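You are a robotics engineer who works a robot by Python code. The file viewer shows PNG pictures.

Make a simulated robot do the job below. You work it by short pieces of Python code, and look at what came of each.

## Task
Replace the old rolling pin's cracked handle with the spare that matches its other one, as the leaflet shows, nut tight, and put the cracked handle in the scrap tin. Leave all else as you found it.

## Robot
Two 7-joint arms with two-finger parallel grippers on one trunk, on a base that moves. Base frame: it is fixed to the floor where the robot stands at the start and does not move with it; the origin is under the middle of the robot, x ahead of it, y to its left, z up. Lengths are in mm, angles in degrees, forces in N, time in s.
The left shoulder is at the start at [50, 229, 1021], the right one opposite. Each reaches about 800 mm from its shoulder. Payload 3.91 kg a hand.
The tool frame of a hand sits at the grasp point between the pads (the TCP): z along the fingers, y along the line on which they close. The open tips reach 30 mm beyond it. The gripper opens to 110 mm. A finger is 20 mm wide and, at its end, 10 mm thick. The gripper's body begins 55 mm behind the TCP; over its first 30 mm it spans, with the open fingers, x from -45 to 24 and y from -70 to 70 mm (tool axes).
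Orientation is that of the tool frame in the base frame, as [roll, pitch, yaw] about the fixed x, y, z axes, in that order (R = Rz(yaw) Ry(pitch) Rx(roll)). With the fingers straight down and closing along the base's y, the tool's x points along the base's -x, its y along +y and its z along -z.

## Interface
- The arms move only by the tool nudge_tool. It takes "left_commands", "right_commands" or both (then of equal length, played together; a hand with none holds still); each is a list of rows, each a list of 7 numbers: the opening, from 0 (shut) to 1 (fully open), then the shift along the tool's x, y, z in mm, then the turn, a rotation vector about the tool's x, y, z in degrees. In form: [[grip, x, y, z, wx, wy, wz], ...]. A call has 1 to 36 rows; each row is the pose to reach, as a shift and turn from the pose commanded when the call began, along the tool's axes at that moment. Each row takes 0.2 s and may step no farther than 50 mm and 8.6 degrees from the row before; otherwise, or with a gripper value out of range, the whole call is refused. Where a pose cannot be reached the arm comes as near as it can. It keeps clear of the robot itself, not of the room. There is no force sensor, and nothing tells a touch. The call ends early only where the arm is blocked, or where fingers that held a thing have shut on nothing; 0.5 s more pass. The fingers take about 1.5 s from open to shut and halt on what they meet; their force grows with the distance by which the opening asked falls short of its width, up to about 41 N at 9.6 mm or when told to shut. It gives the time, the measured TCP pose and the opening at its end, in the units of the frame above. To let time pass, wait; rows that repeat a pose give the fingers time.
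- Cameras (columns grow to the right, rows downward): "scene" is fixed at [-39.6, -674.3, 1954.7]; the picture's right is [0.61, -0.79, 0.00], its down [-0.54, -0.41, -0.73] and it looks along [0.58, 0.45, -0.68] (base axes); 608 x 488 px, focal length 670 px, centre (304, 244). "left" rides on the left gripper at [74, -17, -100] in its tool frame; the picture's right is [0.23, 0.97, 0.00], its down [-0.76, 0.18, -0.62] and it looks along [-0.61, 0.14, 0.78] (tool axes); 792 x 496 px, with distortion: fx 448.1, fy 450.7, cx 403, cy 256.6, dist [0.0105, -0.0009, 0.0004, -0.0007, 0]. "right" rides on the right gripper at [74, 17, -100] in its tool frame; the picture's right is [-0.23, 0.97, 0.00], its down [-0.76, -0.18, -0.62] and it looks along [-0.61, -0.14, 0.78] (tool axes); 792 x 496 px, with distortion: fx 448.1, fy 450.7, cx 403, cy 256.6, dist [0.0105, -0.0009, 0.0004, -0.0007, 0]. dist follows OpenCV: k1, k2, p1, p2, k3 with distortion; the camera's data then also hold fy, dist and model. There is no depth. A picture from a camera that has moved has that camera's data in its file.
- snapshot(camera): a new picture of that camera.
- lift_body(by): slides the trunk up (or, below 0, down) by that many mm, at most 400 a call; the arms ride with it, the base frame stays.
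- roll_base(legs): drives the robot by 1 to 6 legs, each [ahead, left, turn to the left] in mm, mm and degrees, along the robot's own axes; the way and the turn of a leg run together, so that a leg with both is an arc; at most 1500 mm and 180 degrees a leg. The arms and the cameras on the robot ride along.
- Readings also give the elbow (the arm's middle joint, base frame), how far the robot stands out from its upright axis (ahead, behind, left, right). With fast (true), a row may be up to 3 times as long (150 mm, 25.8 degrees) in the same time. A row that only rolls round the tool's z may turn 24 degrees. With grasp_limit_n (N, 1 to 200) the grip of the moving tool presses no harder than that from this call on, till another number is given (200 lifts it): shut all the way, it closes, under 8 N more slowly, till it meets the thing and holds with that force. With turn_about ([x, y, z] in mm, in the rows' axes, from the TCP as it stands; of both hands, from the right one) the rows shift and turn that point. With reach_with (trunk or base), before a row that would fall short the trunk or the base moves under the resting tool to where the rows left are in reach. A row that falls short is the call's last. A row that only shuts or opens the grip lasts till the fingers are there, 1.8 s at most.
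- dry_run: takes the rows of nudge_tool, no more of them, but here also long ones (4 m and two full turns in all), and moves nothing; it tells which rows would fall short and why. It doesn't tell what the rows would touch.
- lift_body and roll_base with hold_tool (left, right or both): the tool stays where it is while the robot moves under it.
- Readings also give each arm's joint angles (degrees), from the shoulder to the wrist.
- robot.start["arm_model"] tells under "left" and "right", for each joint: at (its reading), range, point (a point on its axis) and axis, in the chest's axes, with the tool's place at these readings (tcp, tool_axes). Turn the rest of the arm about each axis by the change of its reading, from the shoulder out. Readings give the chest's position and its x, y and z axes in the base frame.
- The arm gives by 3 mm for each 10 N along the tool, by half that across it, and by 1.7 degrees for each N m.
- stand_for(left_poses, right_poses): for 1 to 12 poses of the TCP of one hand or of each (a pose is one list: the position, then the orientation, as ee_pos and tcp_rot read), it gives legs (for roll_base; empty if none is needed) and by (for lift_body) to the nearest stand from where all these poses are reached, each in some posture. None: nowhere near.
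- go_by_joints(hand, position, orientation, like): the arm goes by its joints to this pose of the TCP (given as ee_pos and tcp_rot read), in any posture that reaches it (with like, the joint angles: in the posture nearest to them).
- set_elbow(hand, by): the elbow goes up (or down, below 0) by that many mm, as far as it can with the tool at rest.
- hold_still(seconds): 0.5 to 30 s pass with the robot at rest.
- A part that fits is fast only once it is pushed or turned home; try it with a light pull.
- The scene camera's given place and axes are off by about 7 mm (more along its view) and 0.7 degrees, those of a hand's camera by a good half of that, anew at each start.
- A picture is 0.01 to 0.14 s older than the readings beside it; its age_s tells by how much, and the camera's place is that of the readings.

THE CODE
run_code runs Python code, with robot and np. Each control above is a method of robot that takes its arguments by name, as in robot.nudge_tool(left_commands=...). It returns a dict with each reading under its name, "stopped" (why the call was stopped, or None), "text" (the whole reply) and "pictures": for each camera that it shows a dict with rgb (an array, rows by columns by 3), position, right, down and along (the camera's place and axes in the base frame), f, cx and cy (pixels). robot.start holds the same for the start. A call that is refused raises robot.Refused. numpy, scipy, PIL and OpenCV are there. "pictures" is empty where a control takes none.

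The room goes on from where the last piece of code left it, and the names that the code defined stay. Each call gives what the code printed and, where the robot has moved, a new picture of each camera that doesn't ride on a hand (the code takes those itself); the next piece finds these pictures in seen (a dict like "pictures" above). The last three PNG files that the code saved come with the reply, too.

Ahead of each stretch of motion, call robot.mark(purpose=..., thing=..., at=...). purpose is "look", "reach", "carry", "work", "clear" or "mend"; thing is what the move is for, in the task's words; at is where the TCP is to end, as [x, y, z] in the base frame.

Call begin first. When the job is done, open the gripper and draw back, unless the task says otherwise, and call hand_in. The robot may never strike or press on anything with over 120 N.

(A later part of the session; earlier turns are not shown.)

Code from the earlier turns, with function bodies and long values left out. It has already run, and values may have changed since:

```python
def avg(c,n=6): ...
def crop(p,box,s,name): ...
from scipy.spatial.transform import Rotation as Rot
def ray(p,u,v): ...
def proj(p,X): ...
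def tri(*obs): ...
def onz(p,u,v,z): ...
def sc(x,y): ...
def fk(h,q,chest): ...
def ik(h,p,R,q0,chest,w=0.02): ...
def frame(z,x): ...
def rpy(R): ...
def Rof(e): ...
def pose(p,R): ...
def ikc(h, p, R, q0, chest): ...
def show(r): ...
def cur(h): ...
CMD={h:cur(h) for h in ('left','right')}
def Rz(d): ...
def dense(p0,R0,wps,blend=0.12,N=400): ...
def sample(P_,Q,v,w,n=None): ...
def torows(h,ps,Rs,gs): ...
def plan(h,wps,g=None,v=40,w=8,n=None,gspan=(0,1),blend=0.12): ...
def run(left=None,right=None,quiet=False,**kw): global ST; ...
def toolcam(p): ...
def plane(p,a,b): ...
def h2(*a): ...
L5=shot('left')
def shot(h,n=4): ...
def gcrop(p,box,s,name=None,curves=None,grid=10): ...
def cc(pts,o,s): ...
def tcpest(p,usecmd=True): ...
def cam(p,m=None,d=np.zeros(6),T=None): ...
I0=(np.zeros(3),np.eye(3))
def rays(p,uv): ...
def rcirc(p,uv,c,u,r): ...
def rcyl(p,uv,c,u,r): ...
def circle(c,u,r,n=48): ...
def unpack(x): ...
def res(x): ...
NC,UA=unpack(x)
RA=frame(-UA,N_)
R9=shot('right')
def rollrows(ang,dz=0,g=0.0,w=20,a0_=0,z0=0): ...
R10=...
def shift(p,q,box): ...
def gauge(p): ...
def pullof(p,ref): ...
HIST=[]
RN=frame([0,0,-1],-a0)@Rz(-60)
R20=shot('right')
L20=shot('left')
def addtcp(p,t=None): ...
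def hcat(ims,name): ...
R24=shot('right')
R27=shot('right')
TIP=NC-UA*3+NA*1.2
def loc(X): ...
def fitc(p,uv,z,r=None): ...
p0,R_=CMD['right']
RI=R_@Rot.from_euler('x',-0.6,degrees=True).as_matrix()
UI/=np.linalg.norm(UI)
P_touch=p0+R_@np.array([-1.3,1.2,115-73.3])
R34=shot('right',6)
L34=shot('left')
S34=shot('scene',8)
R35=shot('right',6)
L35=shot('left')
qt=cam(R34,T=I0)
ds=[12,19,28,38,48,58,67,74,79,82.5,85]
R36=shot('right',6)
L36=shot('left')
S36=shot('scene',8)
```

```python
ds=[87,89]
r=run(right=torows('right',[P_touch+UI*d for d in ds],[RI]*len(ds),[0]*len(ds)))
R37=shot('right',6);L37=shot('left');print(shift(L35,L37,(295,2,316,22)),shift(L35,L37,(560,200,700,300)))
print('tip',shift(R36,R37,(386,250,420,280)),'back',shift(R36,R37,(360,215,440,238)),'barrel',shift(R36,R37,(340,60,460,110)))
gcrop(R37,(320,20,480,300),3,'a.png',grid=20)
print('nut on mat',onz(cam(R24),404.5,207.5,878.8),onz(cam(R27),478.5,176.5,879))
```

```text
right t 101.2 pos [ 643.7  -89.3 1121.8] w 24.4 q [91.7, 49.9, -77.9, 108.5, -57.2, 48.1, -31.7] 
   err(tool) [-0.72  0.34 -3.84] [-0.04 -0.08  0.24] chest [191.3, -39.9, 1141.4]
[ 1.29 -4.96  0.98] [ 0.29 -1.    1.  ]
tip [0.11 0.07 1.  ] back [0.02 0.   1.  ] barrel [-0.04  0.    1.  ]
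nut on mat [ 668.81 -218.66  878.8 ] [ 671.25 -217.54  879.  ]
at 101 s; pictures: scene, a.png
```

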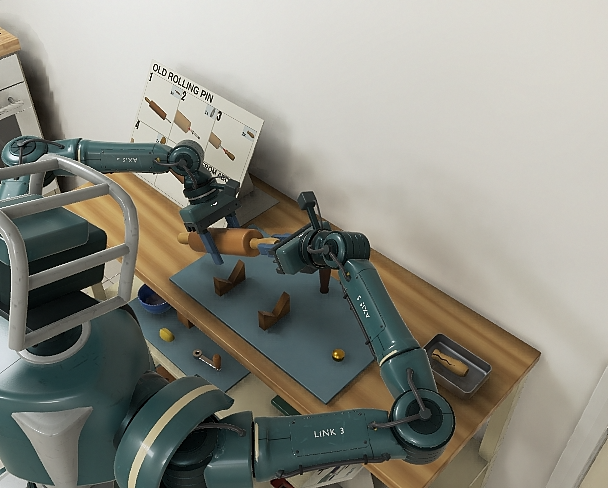

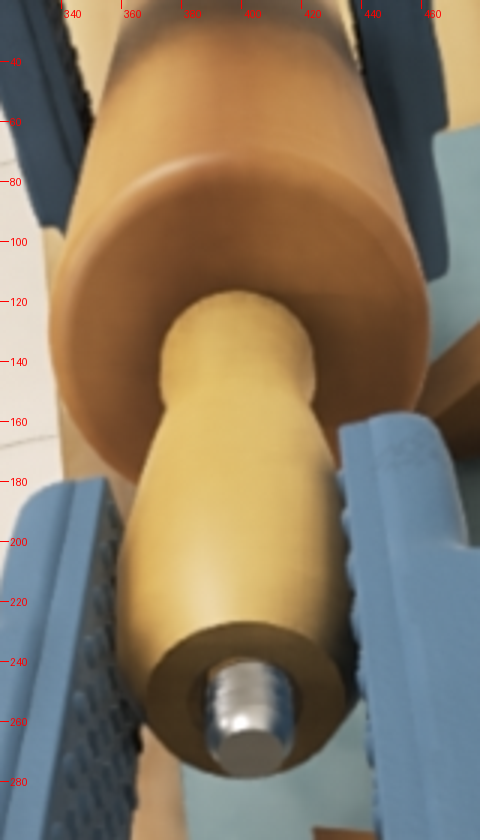

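```python
robot.mark(purpose='clear',thing='matching spare handle',at=[float(x) for x in P_touch+UI*20])
ds=[85,80,68,50,32,20]
r=run(right=torows('right',[P_touch+UI*d for d in ds],[RI]*len(ds),[0.42]*len(ds))[:1])
r=run(right=torows('right',[P_touch+UI*d for d in ds[1:]],[RI]*5,[0.42]*5))
R38=shot('right',6);gcrop(R38,(320,20,480,220),5,'a.png',grid=20)
robot.mark(purpose='reach',thing='nut',at=[670,-218,901])
rows=plan('right',[(P_touch-UI*25,RI),([670,-222,1000],RN),([670,-218,932],RN)],v=36,w=8,blend=0.2)
d=robot.dry_run(right_commands=rows)['text'];print(d,len(rows))
p0,R_=CMD['right'];mind=[]
for l in rows:
    p=p0+R_@np.array(l[1:4]);R=R_@Rot.from_rotvec(np.radians(l[4:])).as_matrix();mind.append((R.T@(TIP-p)).round(0))
print(np.array(mind))
```

```text
right t 101.9 pos [ 643.4  -89.6 1122.2] w 46.3 q [91.7, 49.9, -77.8, 108.5, -57.1, 48.2, -31.7] 
   err(tool) [-0.55  0.02 -0.33] [-0.03 -0.08  0.29] chest [191.4, -39.8, 1141.4]
right t 103.3 pos [ 637.6 -144.9 1154.9] w 46.3 q [94.6, 57.7, -74.9, 107.7, -49.1, 56.0, -36.8] 
   err(tool) [-0.29  0.25  0.17] [-0.04 -0.08  0.24] chest [192.3, -39.1, 1138.6]
every row is in reach 15
[[   3.   -2.   68.]
 [  12.   -2.   88.]
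 [  33.    2.   88.]
 [  55.    8.   76.]
 [  74.   17.   61.]
 [  91.   27.   43.]
 [ 104.   37.   21.]
 [ 112.   48.   -3.]
 [ 117.   59.  -30.]
 [ 117.   69.  -57.]
 [ 112.   76.  -86.]
 [ 101.   81. -119.]
 [  95.   82. -156.]
 [  94.   81. -184.]
 [  94.   80. -197.]]
at 103 s; pictures: scene, a.png
```

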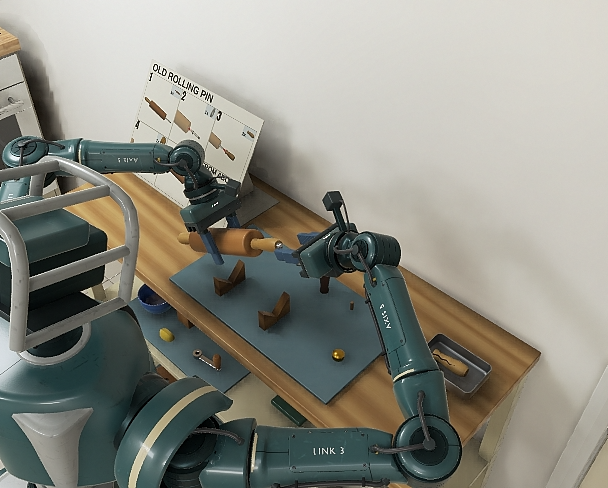

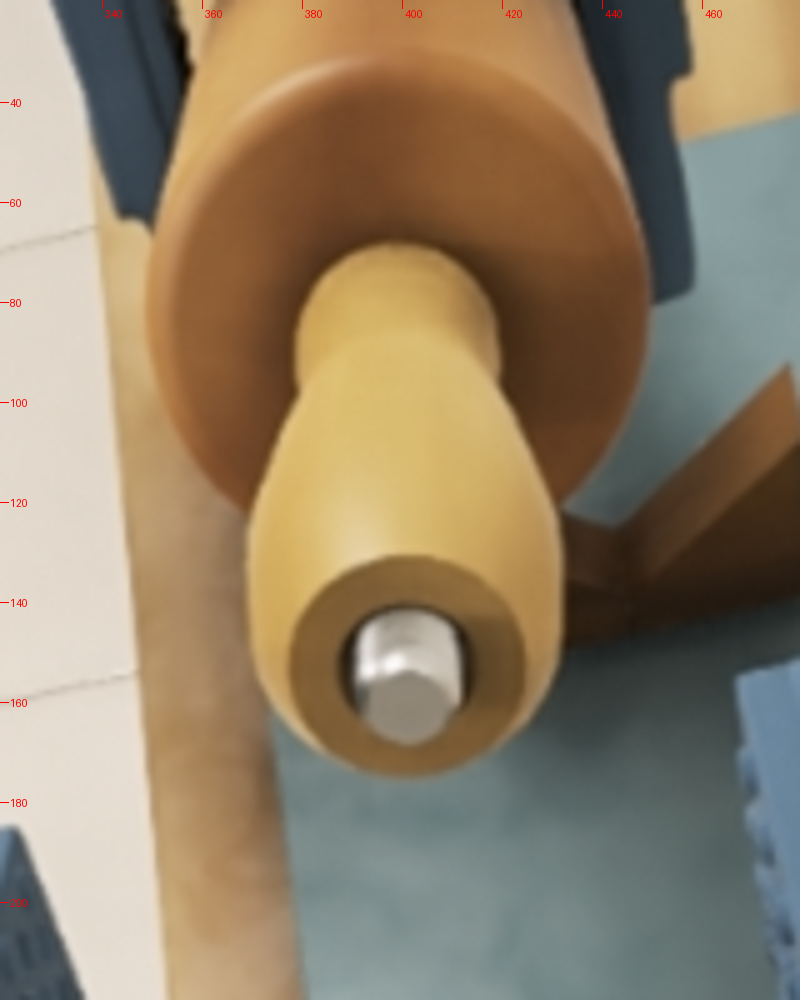

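```python
rows=plan('right',[(P_touch-UI*25,RI),([670,-236,1000],RN),([670,-218,932],RN)],v=36,w=8,blend=0.2)
r=run(right=rows)
R39=shot('right',6);q=cam(R39)
gcrop(R39,(350,105,450,205),10,'a.png',[(proj(q,circle(np.array([670,-218,878.8]),[0,0,1],12.37,28)),'red')],grid=10)
gcrop(R20,(350,150,450,250),10,'b.png',grid=10)
```

```text
right t 106.8 pos [ 669.7 -218.2  931.5] w 46.3 q [90.2, 41.2, -93.7, 97.8, -90.3, 86.2, -87.2] 
   err(tool) [ 0.12 -0.34  0.5 ] [-0.2   0.1  -0.01] chest [191.4, -39.3, 1140.6]
at 107 s; pictures: scene, a.png, b.png
```

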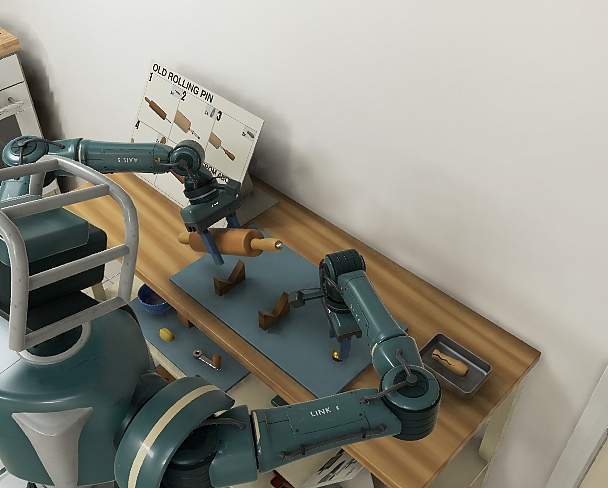

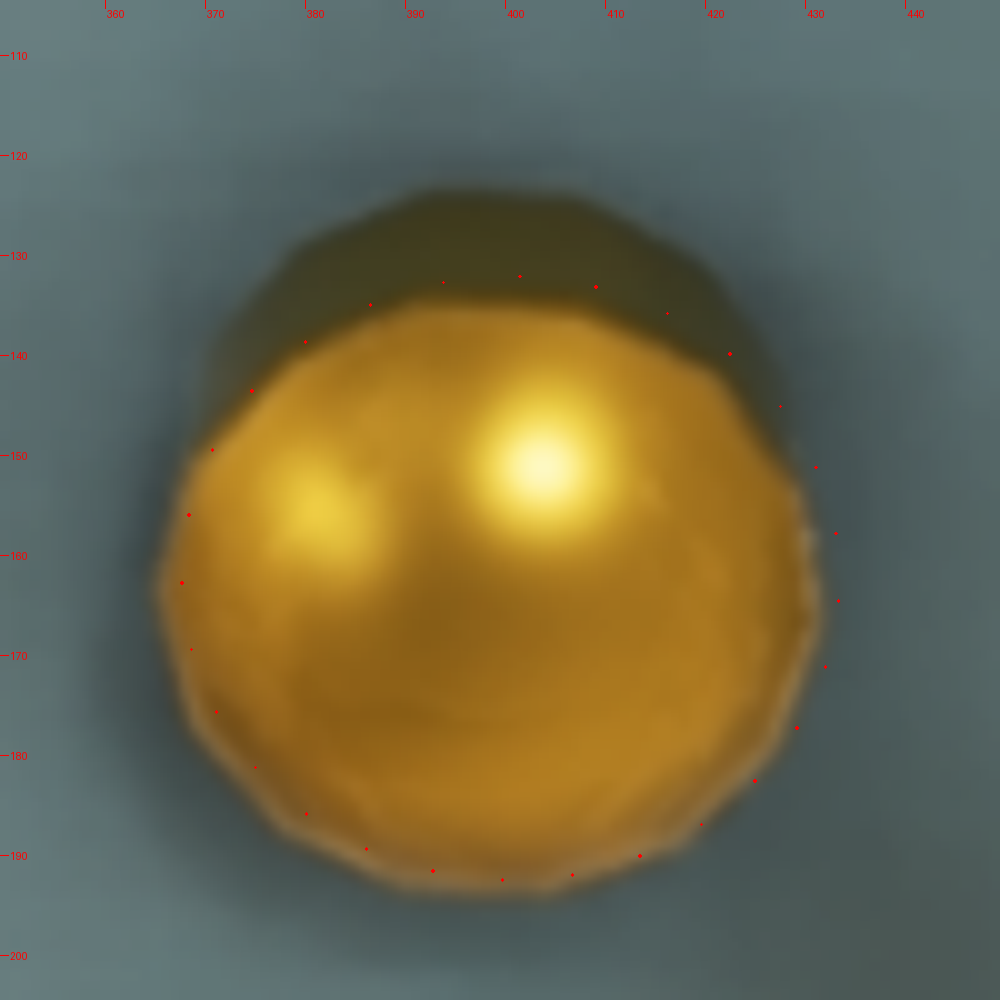

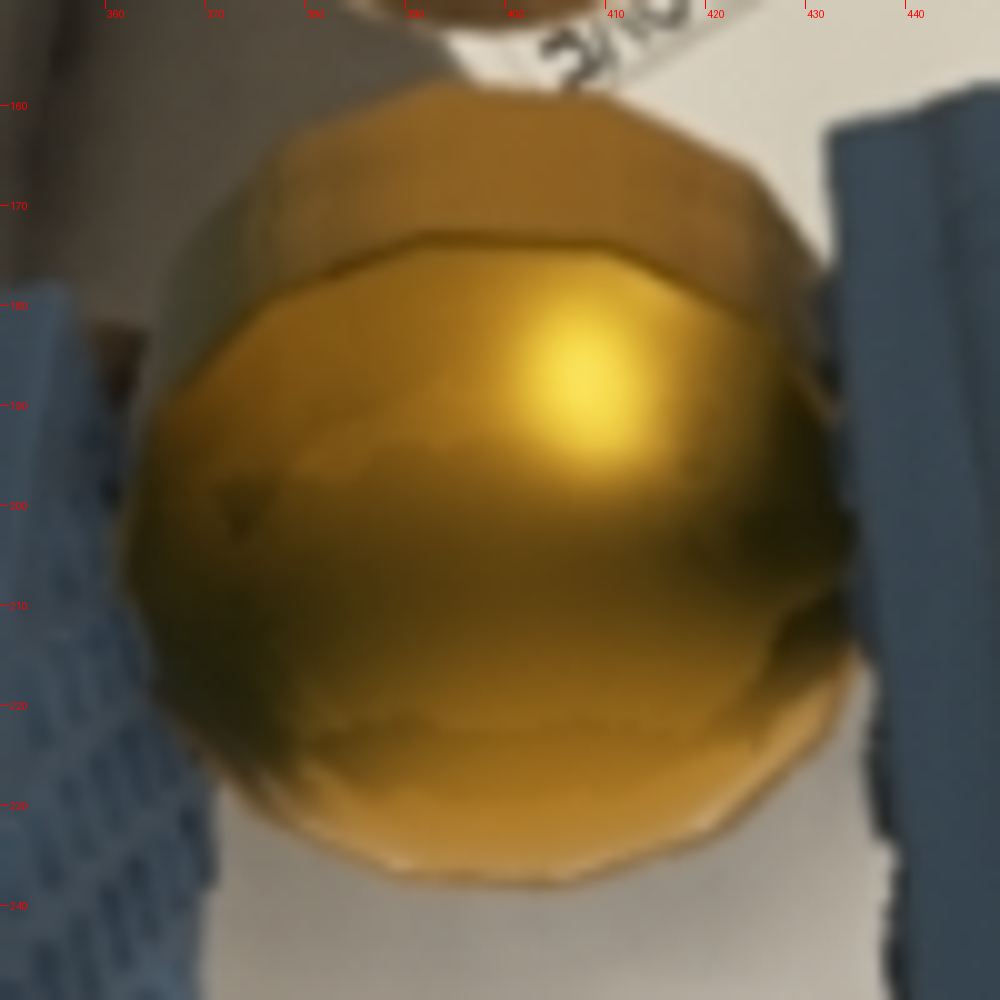

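```python
qt=cam(R39,T=I0)
v=cc([(422,298),(583,313),(718,372),(800,490),(824,620),(783,752),(690,846),(550,896),(400,888),(277,827),(192,730),(156,592),(192,460),(290,362)],(350,105),10)
def nutfit(v,z):
    x,e=fitc(qt,v,z);P_=np.array([onz(qt,*p,z) for p in v])-[x[0],x[1],z]
    a=np.arctan2(P_[:,1],P_[:,0]);ph=np.degrees(np.angle(np.mean(np.exp(14j*a))))/14
    return x,e,round(ph,1)
for z in (52,53,54): print(z,nutfit(v,z))
v20=cc([(425,238),(610,247),(760,322),(835,735),(725,835),(565,888),(390,882),(118,560),(262,305)],(350,150),10)
for z in (21,22): print('R20',z,nutfit(v20,z))
x,e,ph=nutfit(v,53)
p0,R_=CMD['right']
r=run(right=plan('right',[(p0+R_@np.array([x[0],x[1],31.0]),R_@Rz(ph))],g=0.32,v=12))
R40=shot('right',6)
gcrop(R40,(350,150,450,250),10,'a.png',[(proj(qt,circle(np.array([0,0,22.]),[0,0,1],12.37,14)),'red')],grid=10)
```

```text
52 (array([-0.33, -0.73, 12.47]), np.float64(0.58), np.float64(2.6))
53 (array([-0.82, -0.86, 12.55]), np.float64(0.58), np.float64(2.6))
54 (array([-1.32, -0.98, 12.63]), np.float64(0.58), np.float64(2.6))
R20 21 (array([ 0.76,  0.15, 12.32]), np.float64(0.3), np.float64(2.7))
R20 22 (array([ 0.15,  0.  , 12.42]), np.float64(0.3), np.float64(2.7))
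right t 108.1 pos [ 668.7 -219.2  900.6] w 34.9 q [87.1, 41.0, -95.0, 97.1, -92.7, 83.4, -84.9] 
   err(tool) [ 1.12 -0.93  0.4 ] [-0.1   0.3  -0.21] chest [191.5, -39.3, 1140.5]
at 108 s; pictures: scene, a.png
```

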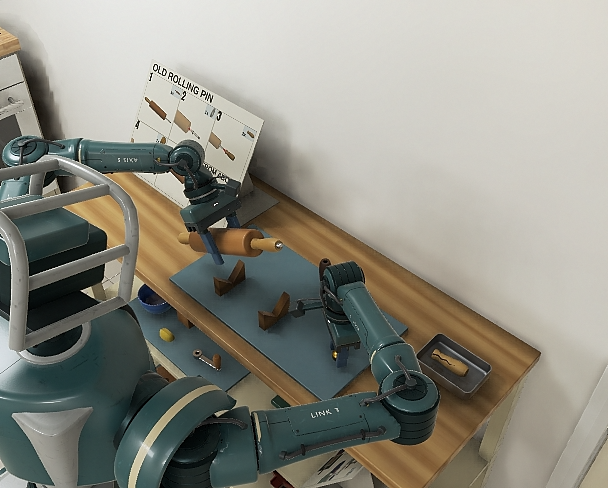

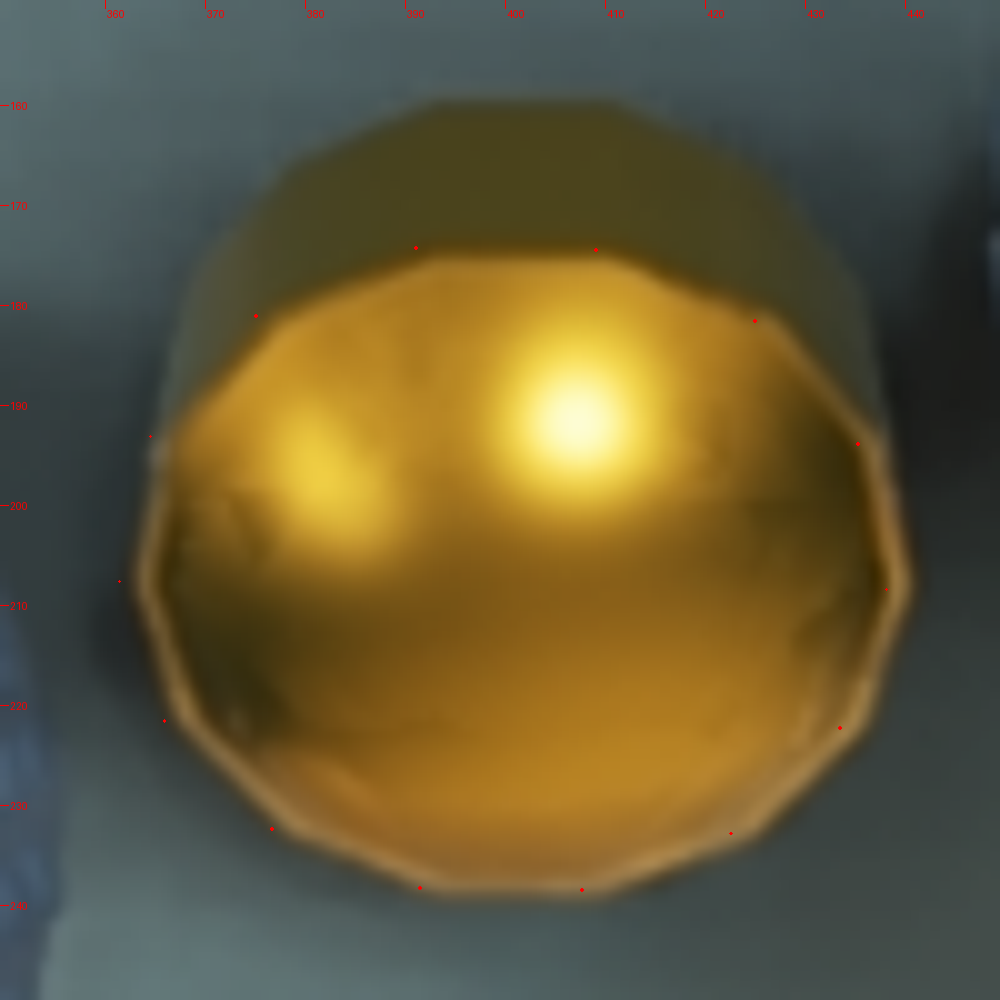

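```python
r=run(right=[[0,0,0.5,0,0,0,0]])
R41=shot('right',6)
o,d=ray(cam(R38),401.1,160.9);T38=o+d*((NC-3*UA-o)@UA)/(d@UA);print('tip',loc(T38))
RA2=RA@Rz(-115)
PP=T38+UA*(31.6+42)
p0,R_=CMD['right']
rows=plan('right',[(p0+[0,-8,90],R_),(PP+UA*20,RA2),(PP,RA2)],v=36,w=8,blend=0.2)
d=robot.dry_run(right_commands=rows)['text'];print(d,len(rows))
print(np.array([((R_@Rot.from_rotvec(np.radians(l[4:])).as_matrix()).T@(TIP-p0-R_@np.array(l[1:4]))).round(0) for l in rows]).tolist())
if 'every row' in d and 22<r['right_width']<25:
    robot.mark(purpose='carry',thing='nut',at=[float(x) for x in T38+UA*29])
    r=run(right=rows)
    R42=shot('right',6);L42=shot('left');q=cam(R42)
    gcrop(R42,(345,100,455,250),8,'a.png',[(proj(qt,circle(np.array([0,0,22.]),[0,0,1],12.37,14)),'red'),(proj(qt,circle(np.array([0,0,73.6]),[0,0,1],3,14)),'lime')],grid=10)
```

```text
right t 108.6 pos [ 670.9 -218.3  901.2] w 23.9 q [87.2, 40.7, -95.1, 96.9, -92.9, 83.5, -84.7] 
   err(tool) [-0.03  0.65 -0.2 ] [ 0.1  -0.   -0.01] chest [191.5, -39.4, 1140.5]
tip [-0.16  1.9  -3.  ]
every row is in reach 15
[[99.0, 77.0, -215.0], [101.0, 79.0, -188.0], [101.0, 81.0, -154.0], [94.0, 97.0, -120.0], [81.0, 111.0, -90.0], [67.0, 118.0, -62.0], [52.0, 120.0, -34.0], [39.0, 116.0, -7.0], [26.0, 106.0, 18.0], [16.0, 92.0, 40.0], [8.0, 73.0, 59.0], [2.0, 51.0, 75.0], [-0.0, 27.0, 85.0], [-0.0, 11.0, 81.0], [1.0, 2.0, 74.0]]
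right t 112.1 pos [ 634.7 -160.7 1164.9] w 23.9 q [86.5, 57.6, -63.2, 106.5, -52.0, 62.6, -150.3] 
   err(tool) [1.33 0.99 1.08] [ 0.15 -0.09 -0.09] chest [191.3, -40.8, 1144.5]
at 112 s; pictures: scene, a.png
```

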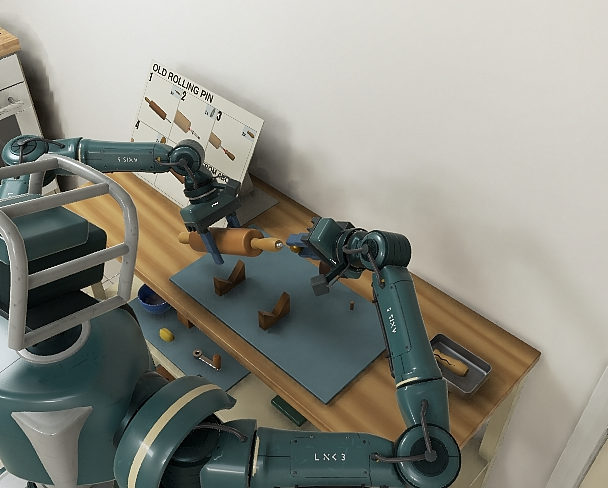

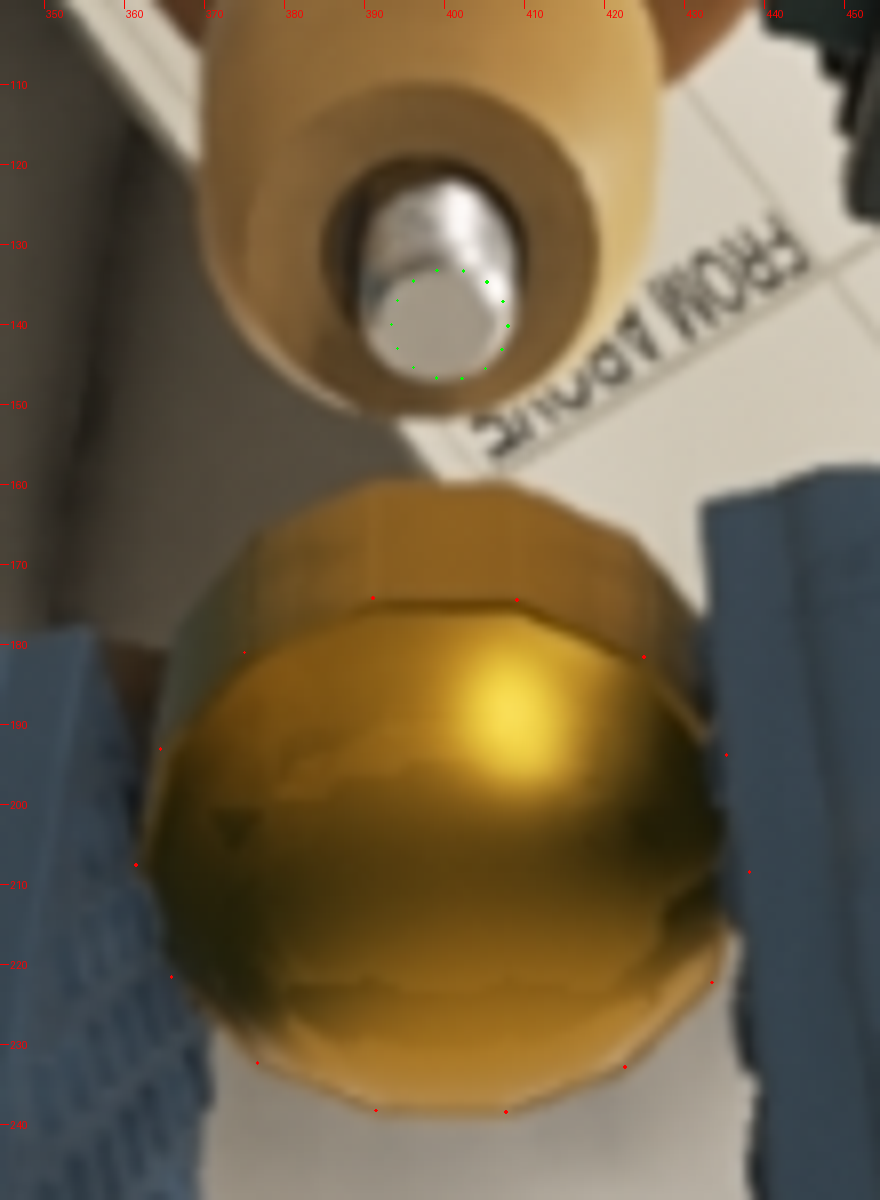

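```python
r=run(right=[[0,0.3*f,-0.5*f,38*f,0,0,0] for f in (.15,.42,.7,.9,1)])
R43=shot('right',6);L43=shot('left')
def g2(p,ref): return shift(ref,p,(295,2,316,24)),shift(ref,p,(560,200,700,300)),shift(ref,p,(340,20,520,200))
print(g2(L43,L42))
hcat([gcrop(p,(330,30,470,250),4,grid=20) for p in (HIST[0][2],HIST[1][2],R43)],'a.png')
print('barrel vs engaged(4 turns out)',shift(HIST[0][2],R43,(345,35,460,80)),shift(HIST[1][2],R43,(345,35,460,80)))
print(proj(qt,[[0,0,112],[0,0,117],[0,0,123]]))
```

```text
right t 113.5 pos [ 638.3 -130.3 1146.3] w 23.9 q [85.1, 53.8, -65.2, 107.7, -56.5, 58.3, -147.7] 
   err(tool) [ 1.29  0.81 -1.11] [0.15 0.02 0.08] chest [191.5, -40.9, 1144.2]
(array([-0.11,  0.06,  1.  ]), array([0.1 , 0.29, 1.  ]), array([-0.01, -0.03,  1.  ]))
barrel vs engaged(4 turns out) [ 3.14 -3.65  0.99] [ 3.12 -6.    0.99]
[[401.18 106.08]
 [401.23 102.34]
 [401.28  98.01]]
at 113 s; pictures: scene, a.png
```

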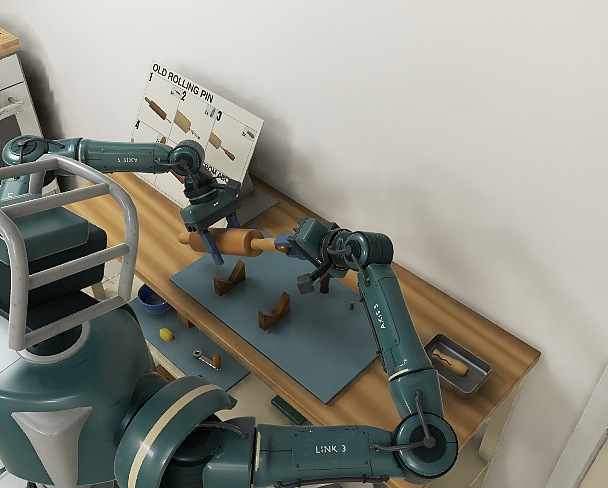

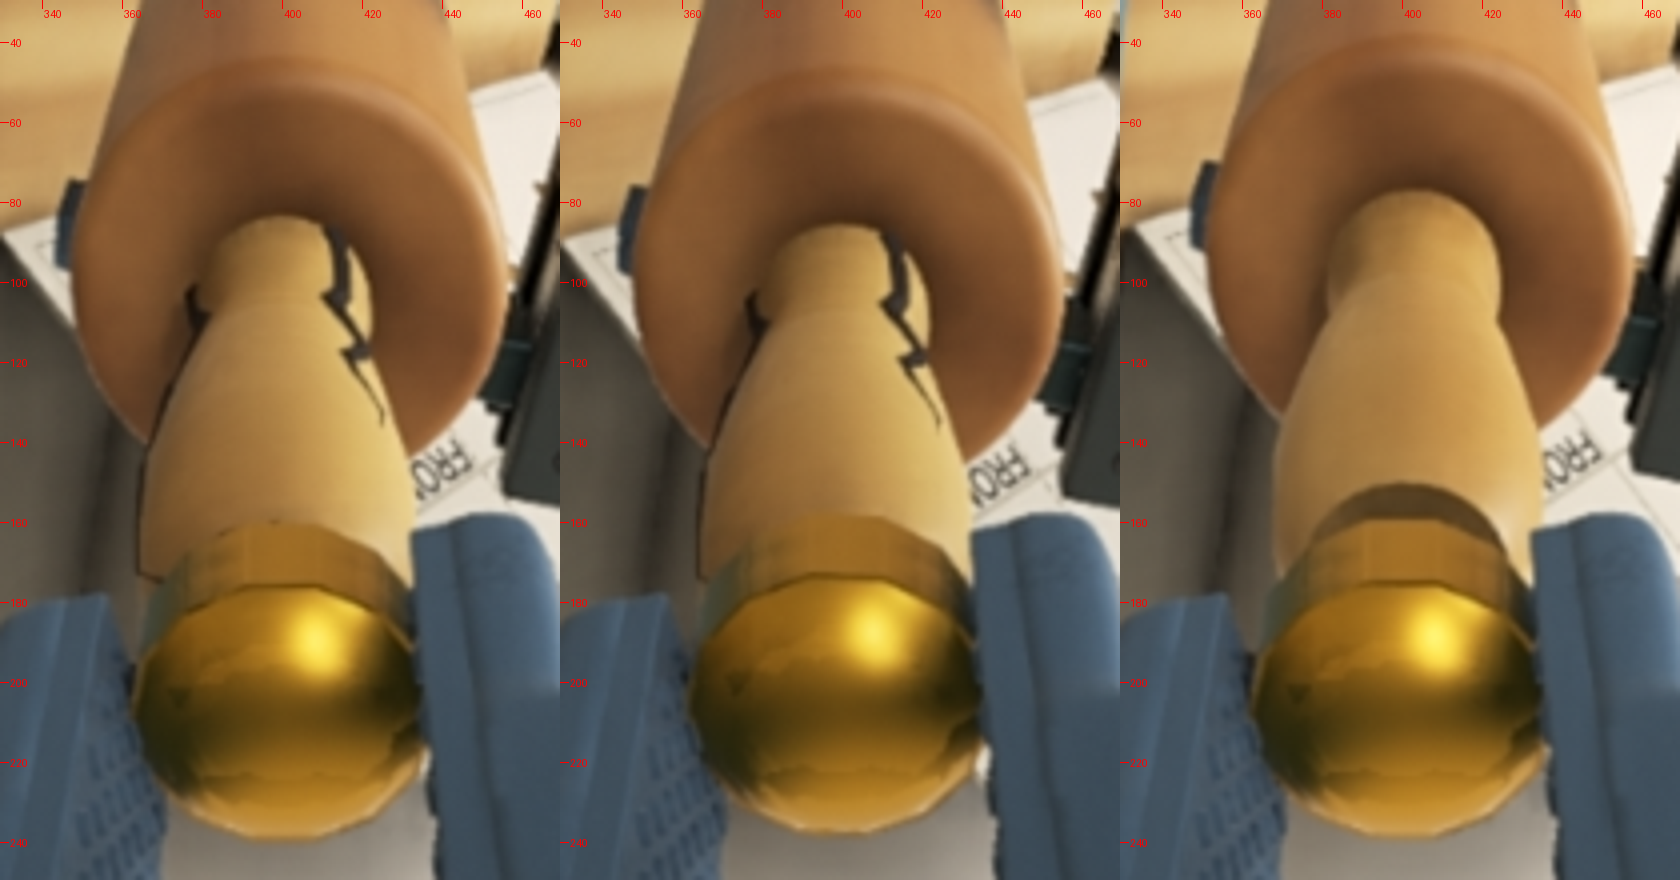

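```python
f42=cc([(245,250),(295,135),(420,80),(548,130),(600,250),(545,370),(420,420)],(345,100),8)
c42,e=fitc(qt,f42,80.5);t42=onz(qt,399.5,140,73.3);print(c42,e,t42)
f43=cc([(1313-1120,538),(1345-1120,502),(1408-1120,482),(1470-1120,502),(1507-1120,548)],(330,30),4)
for z in (42.5,43.5): 
    c43,e=fitc(qt,f43,z,c42[2]);print(z,c43[:2],e,'tip',c43[:2]+t42[:2]-c42[:2])
c43,e=fitc(qt,f43,43,c42[2]);dl=c43[:2]+t42[:2]-c42[:2]-[-0.15,0];print(dl)
if np.abs(dl).max()<1.8:
    r=run(right=[[0,dl[0]*f,dl[1]*f,z,0,0,0] for f,z in ((.8,1),(1,3),(1,5),(1,7),(1,8))])
    R44=shot('right',6);L44=shot('left');print(g2(L44,L43))
    print('barrel vs engaged',shift(HIST[0][2],R44,(345,35,460,80)),'nut',shift(R43,R44,(370,170,430,240)))
    hcat([gcrop(p,(330,30,470,250),4,grid=20) for p in (HIST[0][2],R44)],'a.png')
```

```text
[ 1.13 -1.25  9.32] 0.28 [ 0.3  -0.45 73.3 ]
42.5 [0.83 0.64] 0.22 tip [0.   1.44]
43.5 [0.39 0.54] 0.16 tip [-0.44  1.33]
[-0.07  1.39]
right t 114.9 pos [ 640.1 -122.7 1142.4] w 23.9 q [85.0, 52.8, -65.5, 107.7, -57.3, 57.6, -147.2] 
   err(tool) [ 0.31 -0.49 -0.44] [ 0.15 -0.03 -0.01] chest [191.5, -40.9, 1144.2]
(array([ 0.73, -2.25,  0.94]), array([ 0.  , -0.34,  1.  ]), array([0.38, 0.35, 1.  ]))
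barrel vs engaged [-0.25 -1.26  0.99] nut [ 0.05 -0.01  1.  ]
at 115 s; pictures: scene, a.png
```

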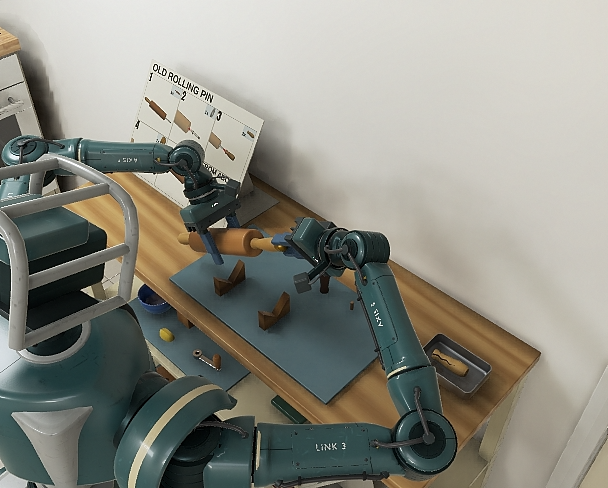

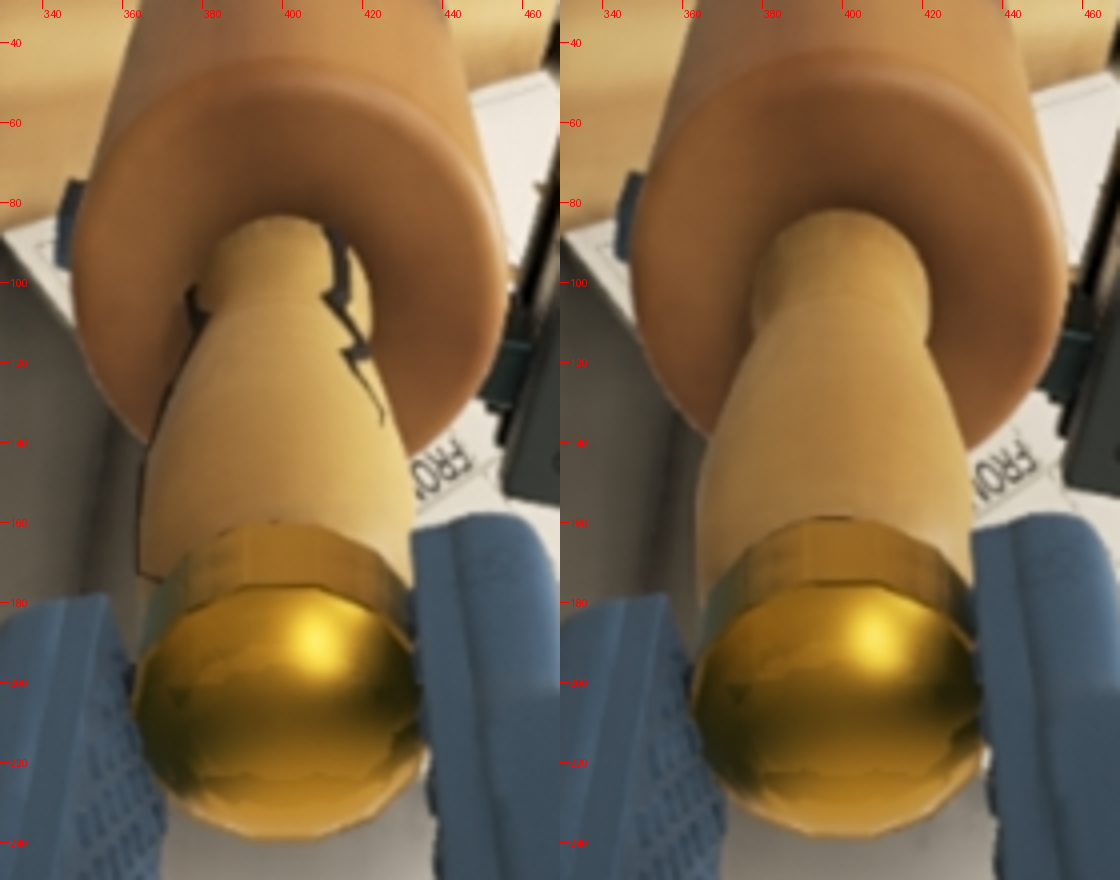

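```python
robot.mark(purpose='work',thing='nut',at=[float(x) for x in CMD['right'][0]-UA*3])
P44=CMD['right']
r=run(right=rollrows(334.3,1.0,w=18))
R45=shot('right',6);L45=shot('left');print(g2(L45,L43),'nut',shift(R9,R45,(370,170,430,240)),'barrel vs tight',shift(R9,R45,(345,35,460,80)))
r=run(right=[[0,0,0,-2.5,0,0,0],[0,0,0,-5,0,0,0]])
R46=shot('right',6);L46=shot('left');print(g2(L46,L43),'barrel',shift(R45,R46,(345,35,460,100)),'nut',shift(R45,R46,(370,170,430,240)))
hcat([gcrop(p,(330,30,470,250),4,grid=20) for p in (R9,R45,R46)],'a.png')
```

```text
right t 119.6 pos [ 639.5 -121.2 1142.1] w 23.9 q [136.4, 47.3, -131.9, 107.8, -5.9, 38.8, 148.5] 
   err(tool) [ 0.63  0.57 -0.06] [-0.01  0.02  0.16] chest [191.1, -39.3, 1140.5]
(array([-0.29, -2.87,  0.98]), array([-0.58, -1.89,  1.  ]), array([0.39, 0.5 , 1.  ])) nut [-0.   -0.49  0.99] barrel vs tight [ 0.48 -2.36  0.98]
right t 120.5 pos [ 639.9 -124.7 1143.8] w 23.9 q [136.8, 47.6, -132.1, 107.8, -6.0, 39.2, 148.5] 
   err(tool) [ 0.32 -0.21  1.12] [-0.07  0.01  0.04] chest [191.1, -39.2, 1140.5]
(array([-0.71,  1.77,  0.99]), array([-0.29, -0.46,  1.  ]), array([0.45, 0.19, 1.  ])) barrel [0.04 0.31 1.  ] nut [-0.04 -0.04  1.  ]
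at 120 s; pictures: scene, a.png
```

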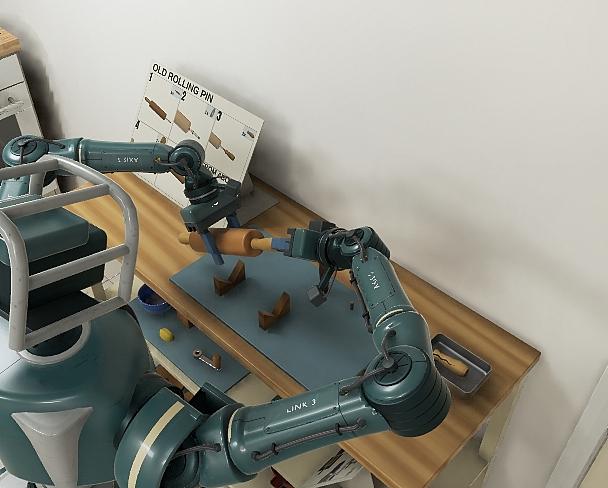

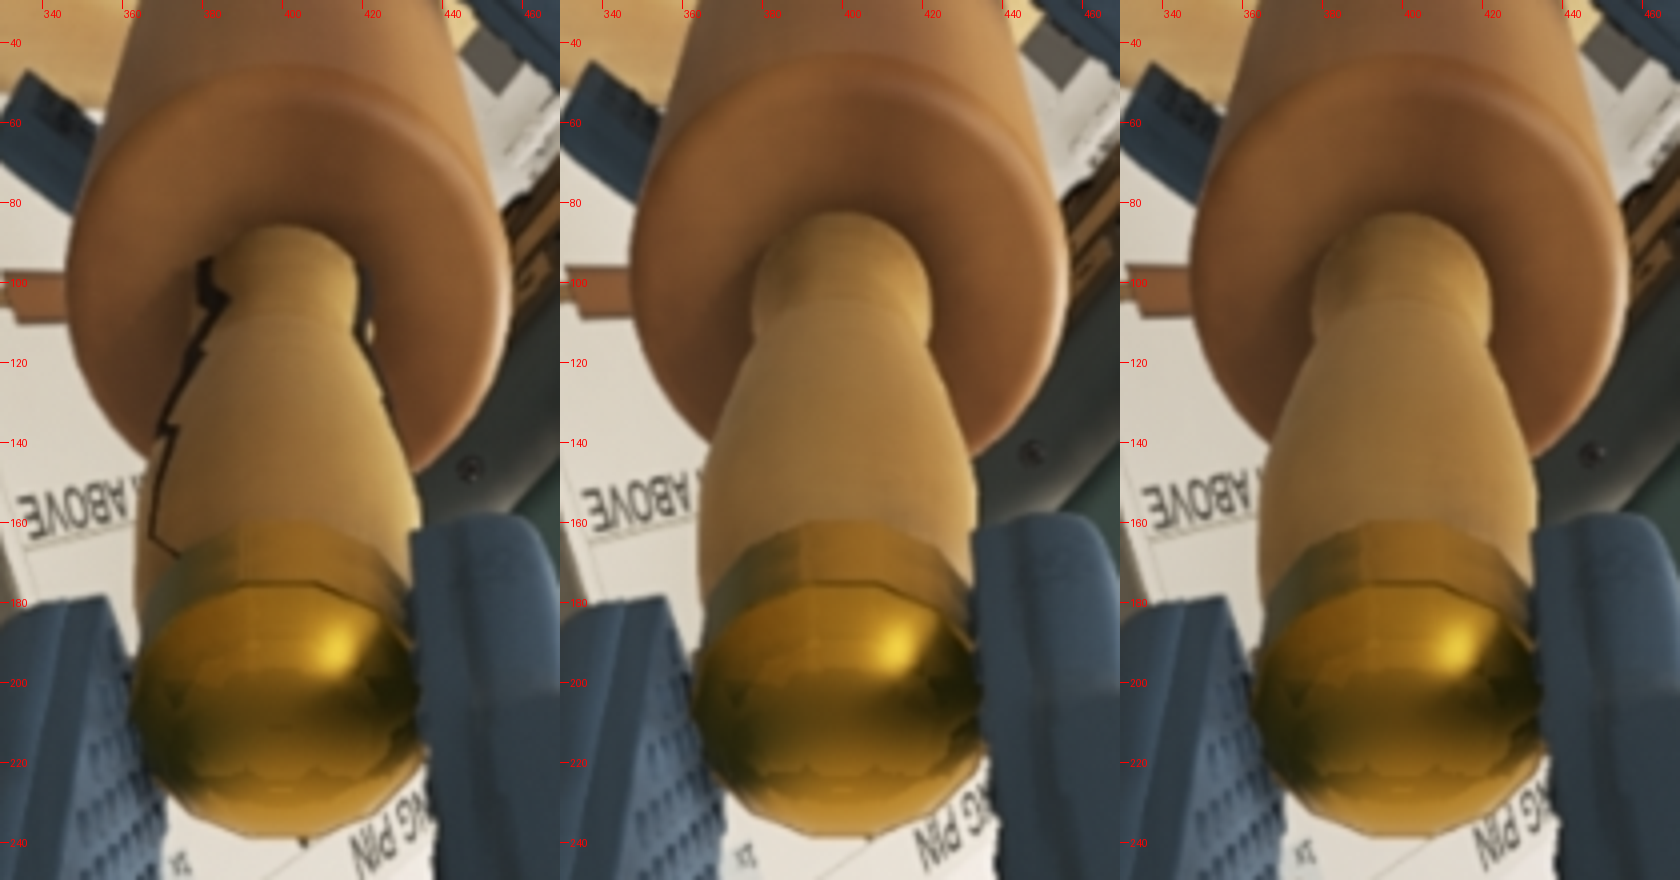

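```python
H2=[];dz=3.0;prevb=R45
for k in range(3):
    r=run(right=[[0.31,0,0,dz,0,0,0]]+rollrows(-334.3,0,g=0.31,w=23,z0=dz),quiet=True);dz=0
    Ra=shot('right');La=shot('left');sn=shift(R44,Ra,(372,158,428,200))
    print('open: nut',sn,'barrel',shift(R44,Ra,(345,35,460,100)),g2(La,L43))
    if not(abs(sn[0])<4.5 and abs(sn[1])<4.5 and sn[2]>.85): H2.append((Ra,La,Ra,La));break
    cx_,cy_=np.clip([-sn[1]/2.8*.5,sn[0]/3.1*.5],-.6,.6)
    rows=[[0,0,0,0,0,0,0]]+rollrows(334.3,1.1,w=20 if k<2 else 16)
    for l in rows: l[1]=float(cx_);l[2]=float(cy_)
    r=run(right=rows)
    Rb=shot('right');Lb=shot('left');H2.append((Ra,La,Rb,Lb))
    n_=shift(prevb,Rb,(370,160,430,240))
    print(' closed: nut',shift(R9,Rb,(370,170,430,240)),'barrel vs tight',shift(R9,Rb,(345,35,460,80)),g2(Lb,La));prevb=Rb
    e=np.degrees(Rot.from_matrix(CMD['right'][1].T@cur('right')[1]).as_rotvec())
    if r['stopped'] or abs(e[2])>0.6: break
hcat([gcrop(h[0],(345,120,455,250),4,grid=20) for h in H2],'a.png')
hcat([gcrop(h[2],(345,120,455,250),4,grid=20) for h in H2],'b.png')
```

```text
open: nut [-0.53 -1.3   0.99] barrel [-0.25  0.08  1.  ] (array([-0.11, -0.99,  0.99]), array([-0.4 , -1.81,  1.  ]), array([0.49, 0.14, 1.  ]))
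right t 129.2 pos [ 639.8 -121.5 1142.5] w 23.6 q [135.8, 47.7, -131.1, 107.9, -7.2, 38.8, 149.3] 
   err(tool) [0.01 0.43 0.41] [-0.11  0.12 -0.06] chest [192.1, -39.4, 1143.3]
 closed: nut [0.05 0.17 0.99] barrel vs tight [ 0.96 -1.12  0.99] (array([-0.79,  1.08,  0.99]), array([ 0.21, -0.04,  1.  ]), array([0.03, 0.21, 1.  ]))
open: nut [-0.64 -1.17  0.98] barrel [-0.44  0.98  1.  ] (array([-0.11, -1.25,  0.99]), array([-0.23, -1.95,  1.  ]), array([0.63, 0.06, 1.  ]))
right t 138.1 pos [ 640.6 -121.5 1141.7] w 23.4 q [136.0, 47.4, -131.5, 107.7, -6.4, 38.8, 148.5] 
   err(tool) [-0.23 -0.59 -0.21] [-0.17  0.04 -0.26] chest [191.6, -39.2, 1141.3]
 closed: nut [ 0.16 -1.27  1.  ] barrel vs tight [ 0.4  -1.5   0.99] (array([-0.12, -0.11,  0.99]), array([-0.27, -0.1 ,  1.  ]), array([-0.02,  0.01,  1.  ]))
open: nut [0.35 1.29 0.98] barrel [-1.29  2.41  0.99] (array([-0.21, -0.69,  0.99]), array([-0.5, -1.8,  1. ]), array([0.6 , 0.02, 1.  ]))
right t 147.9 pos [ 640.  -119.4 1140.8] w 23.2 q [134.7, 47.8, -129.7, 107.8, -8.6, 38.7, 150.3] 
   err(tool) [0.35 0.25 0.89] [ 0.03  0.11 -0.19] chest [191.0, -38.4, 1141.8]
 closed: nut [ 0.05 -0.19  1.  ] barrel vs tight [ 0.42 -0.31  0.99] (array([-0.21,  0.53,  0.99]), array([0.03, 0.27, 1.  ]), array([-0.02,  0.18,  1.  ]))
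at 148 s; pictures: scene, a.png, b.png
```

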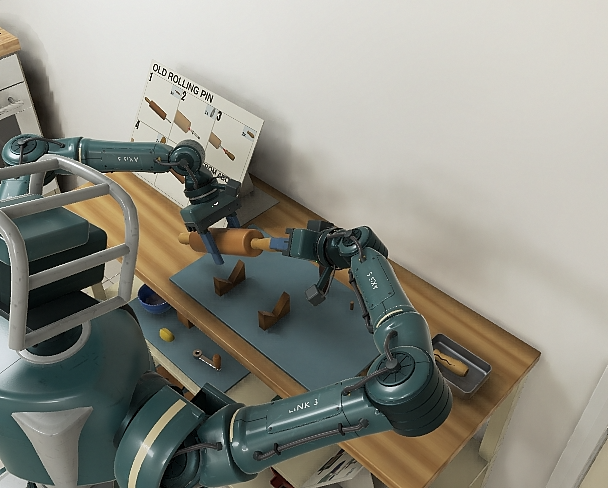

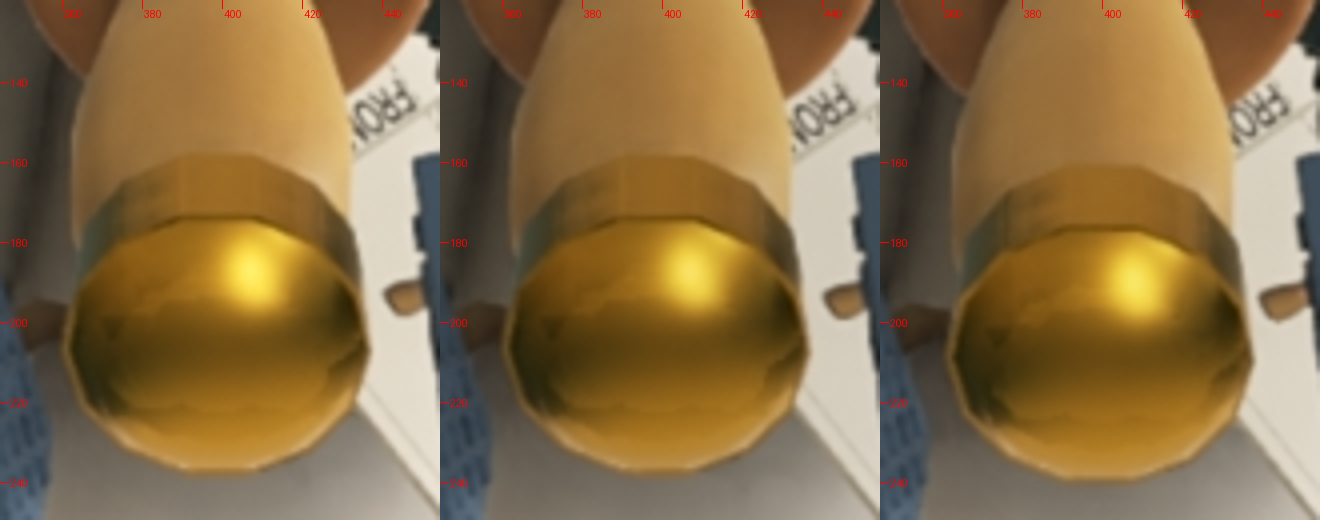

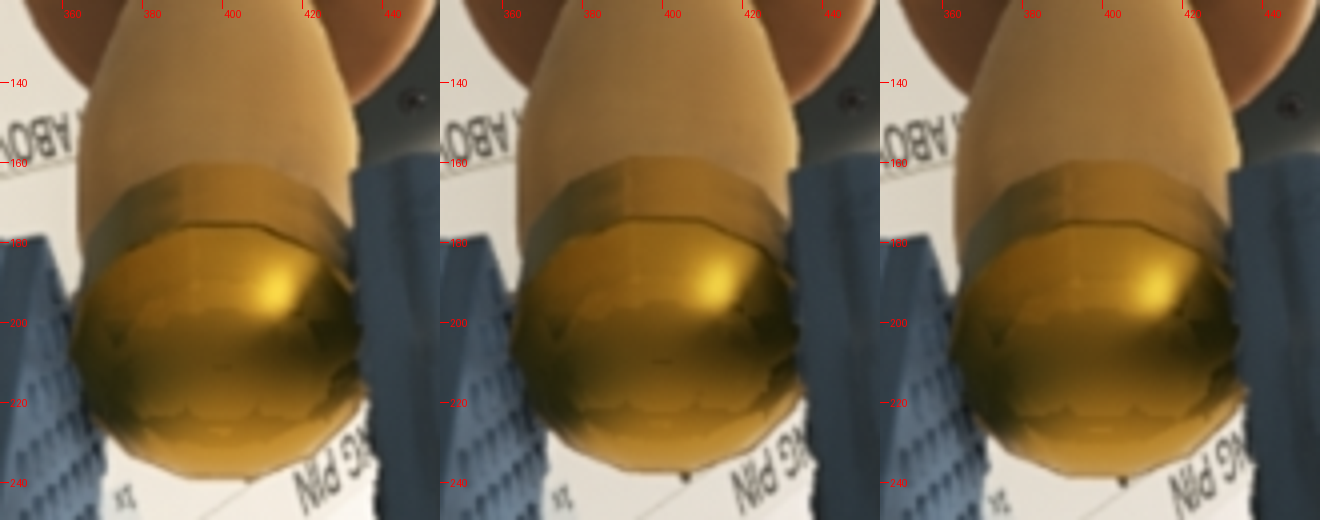

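```python
r=run(right=[[0.31,0,0,0,0,0,0]]+rollrows(-308.6,0.3,g=0.31,w=23),quiet=True)
Ra=shot('right');La=shot('left');print('open nut',shift(R10,Ra,(372,158,428,200)),g2(La,L43))
H3=[];tot=0
for k,a in enumerate((115,50,50,50,45)):
    rows=([[0,0,0,0,0,0,0]] if k==0 else [])+rollrows(a,a/360*1.2,w=12)
    r=run(right=rows);tot+=a
    Rb=shot('right');Lb=shot('left');H3.append((Rb,Lb));g=g2(Lb,La)
    e=np.degrees(Rot.from_matrix(CMD['right'][1].T@cur('right')[1]).as_rotvec())
    print(tot,g)
    if r['stopped'] or abs(e[2])>0.6 or abs(g[1][0])>1.2 or abs(g[2][0])>1.5: break
hcat([gcrop(Ra,(345,120,455,250),3,grid=20)]+[gcrop(h[0],(345,120,455,250),3,grid=20) for h in H3],'a.png')
hcat([gcrop(La,(270,0,792,380),1.5,grid=0),gcrop(Lb,(270,0,792,380),1.5,grid=0)],'b.png')
```

```text
open nut [0.19 0.13 0.97] (array([-0.1 , -0.96,  0.99]), array([-0.31, -1.81,  1.  ]), array([0.6 , 0.03, 1.  ]))
right t 155.4 pos [ 639.9 -119.  1140.4] w 23.2 q [101.3, 54.9, -86.6, 107.9, -45.5, 48.7, -15.0] 
   err(tool) [-0.48 -0.39  0.74] [ 0.16  0.29 -0.78] chest [192.2, -39.1, 1139.9]
115 (array([-3.58,  0.11,  0.99]), array([-2.37, -1.84,  0.99]), array([0.  , 0.47, 1.  ]))
at 155 s; pictures: scene, a.png, b.png
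```

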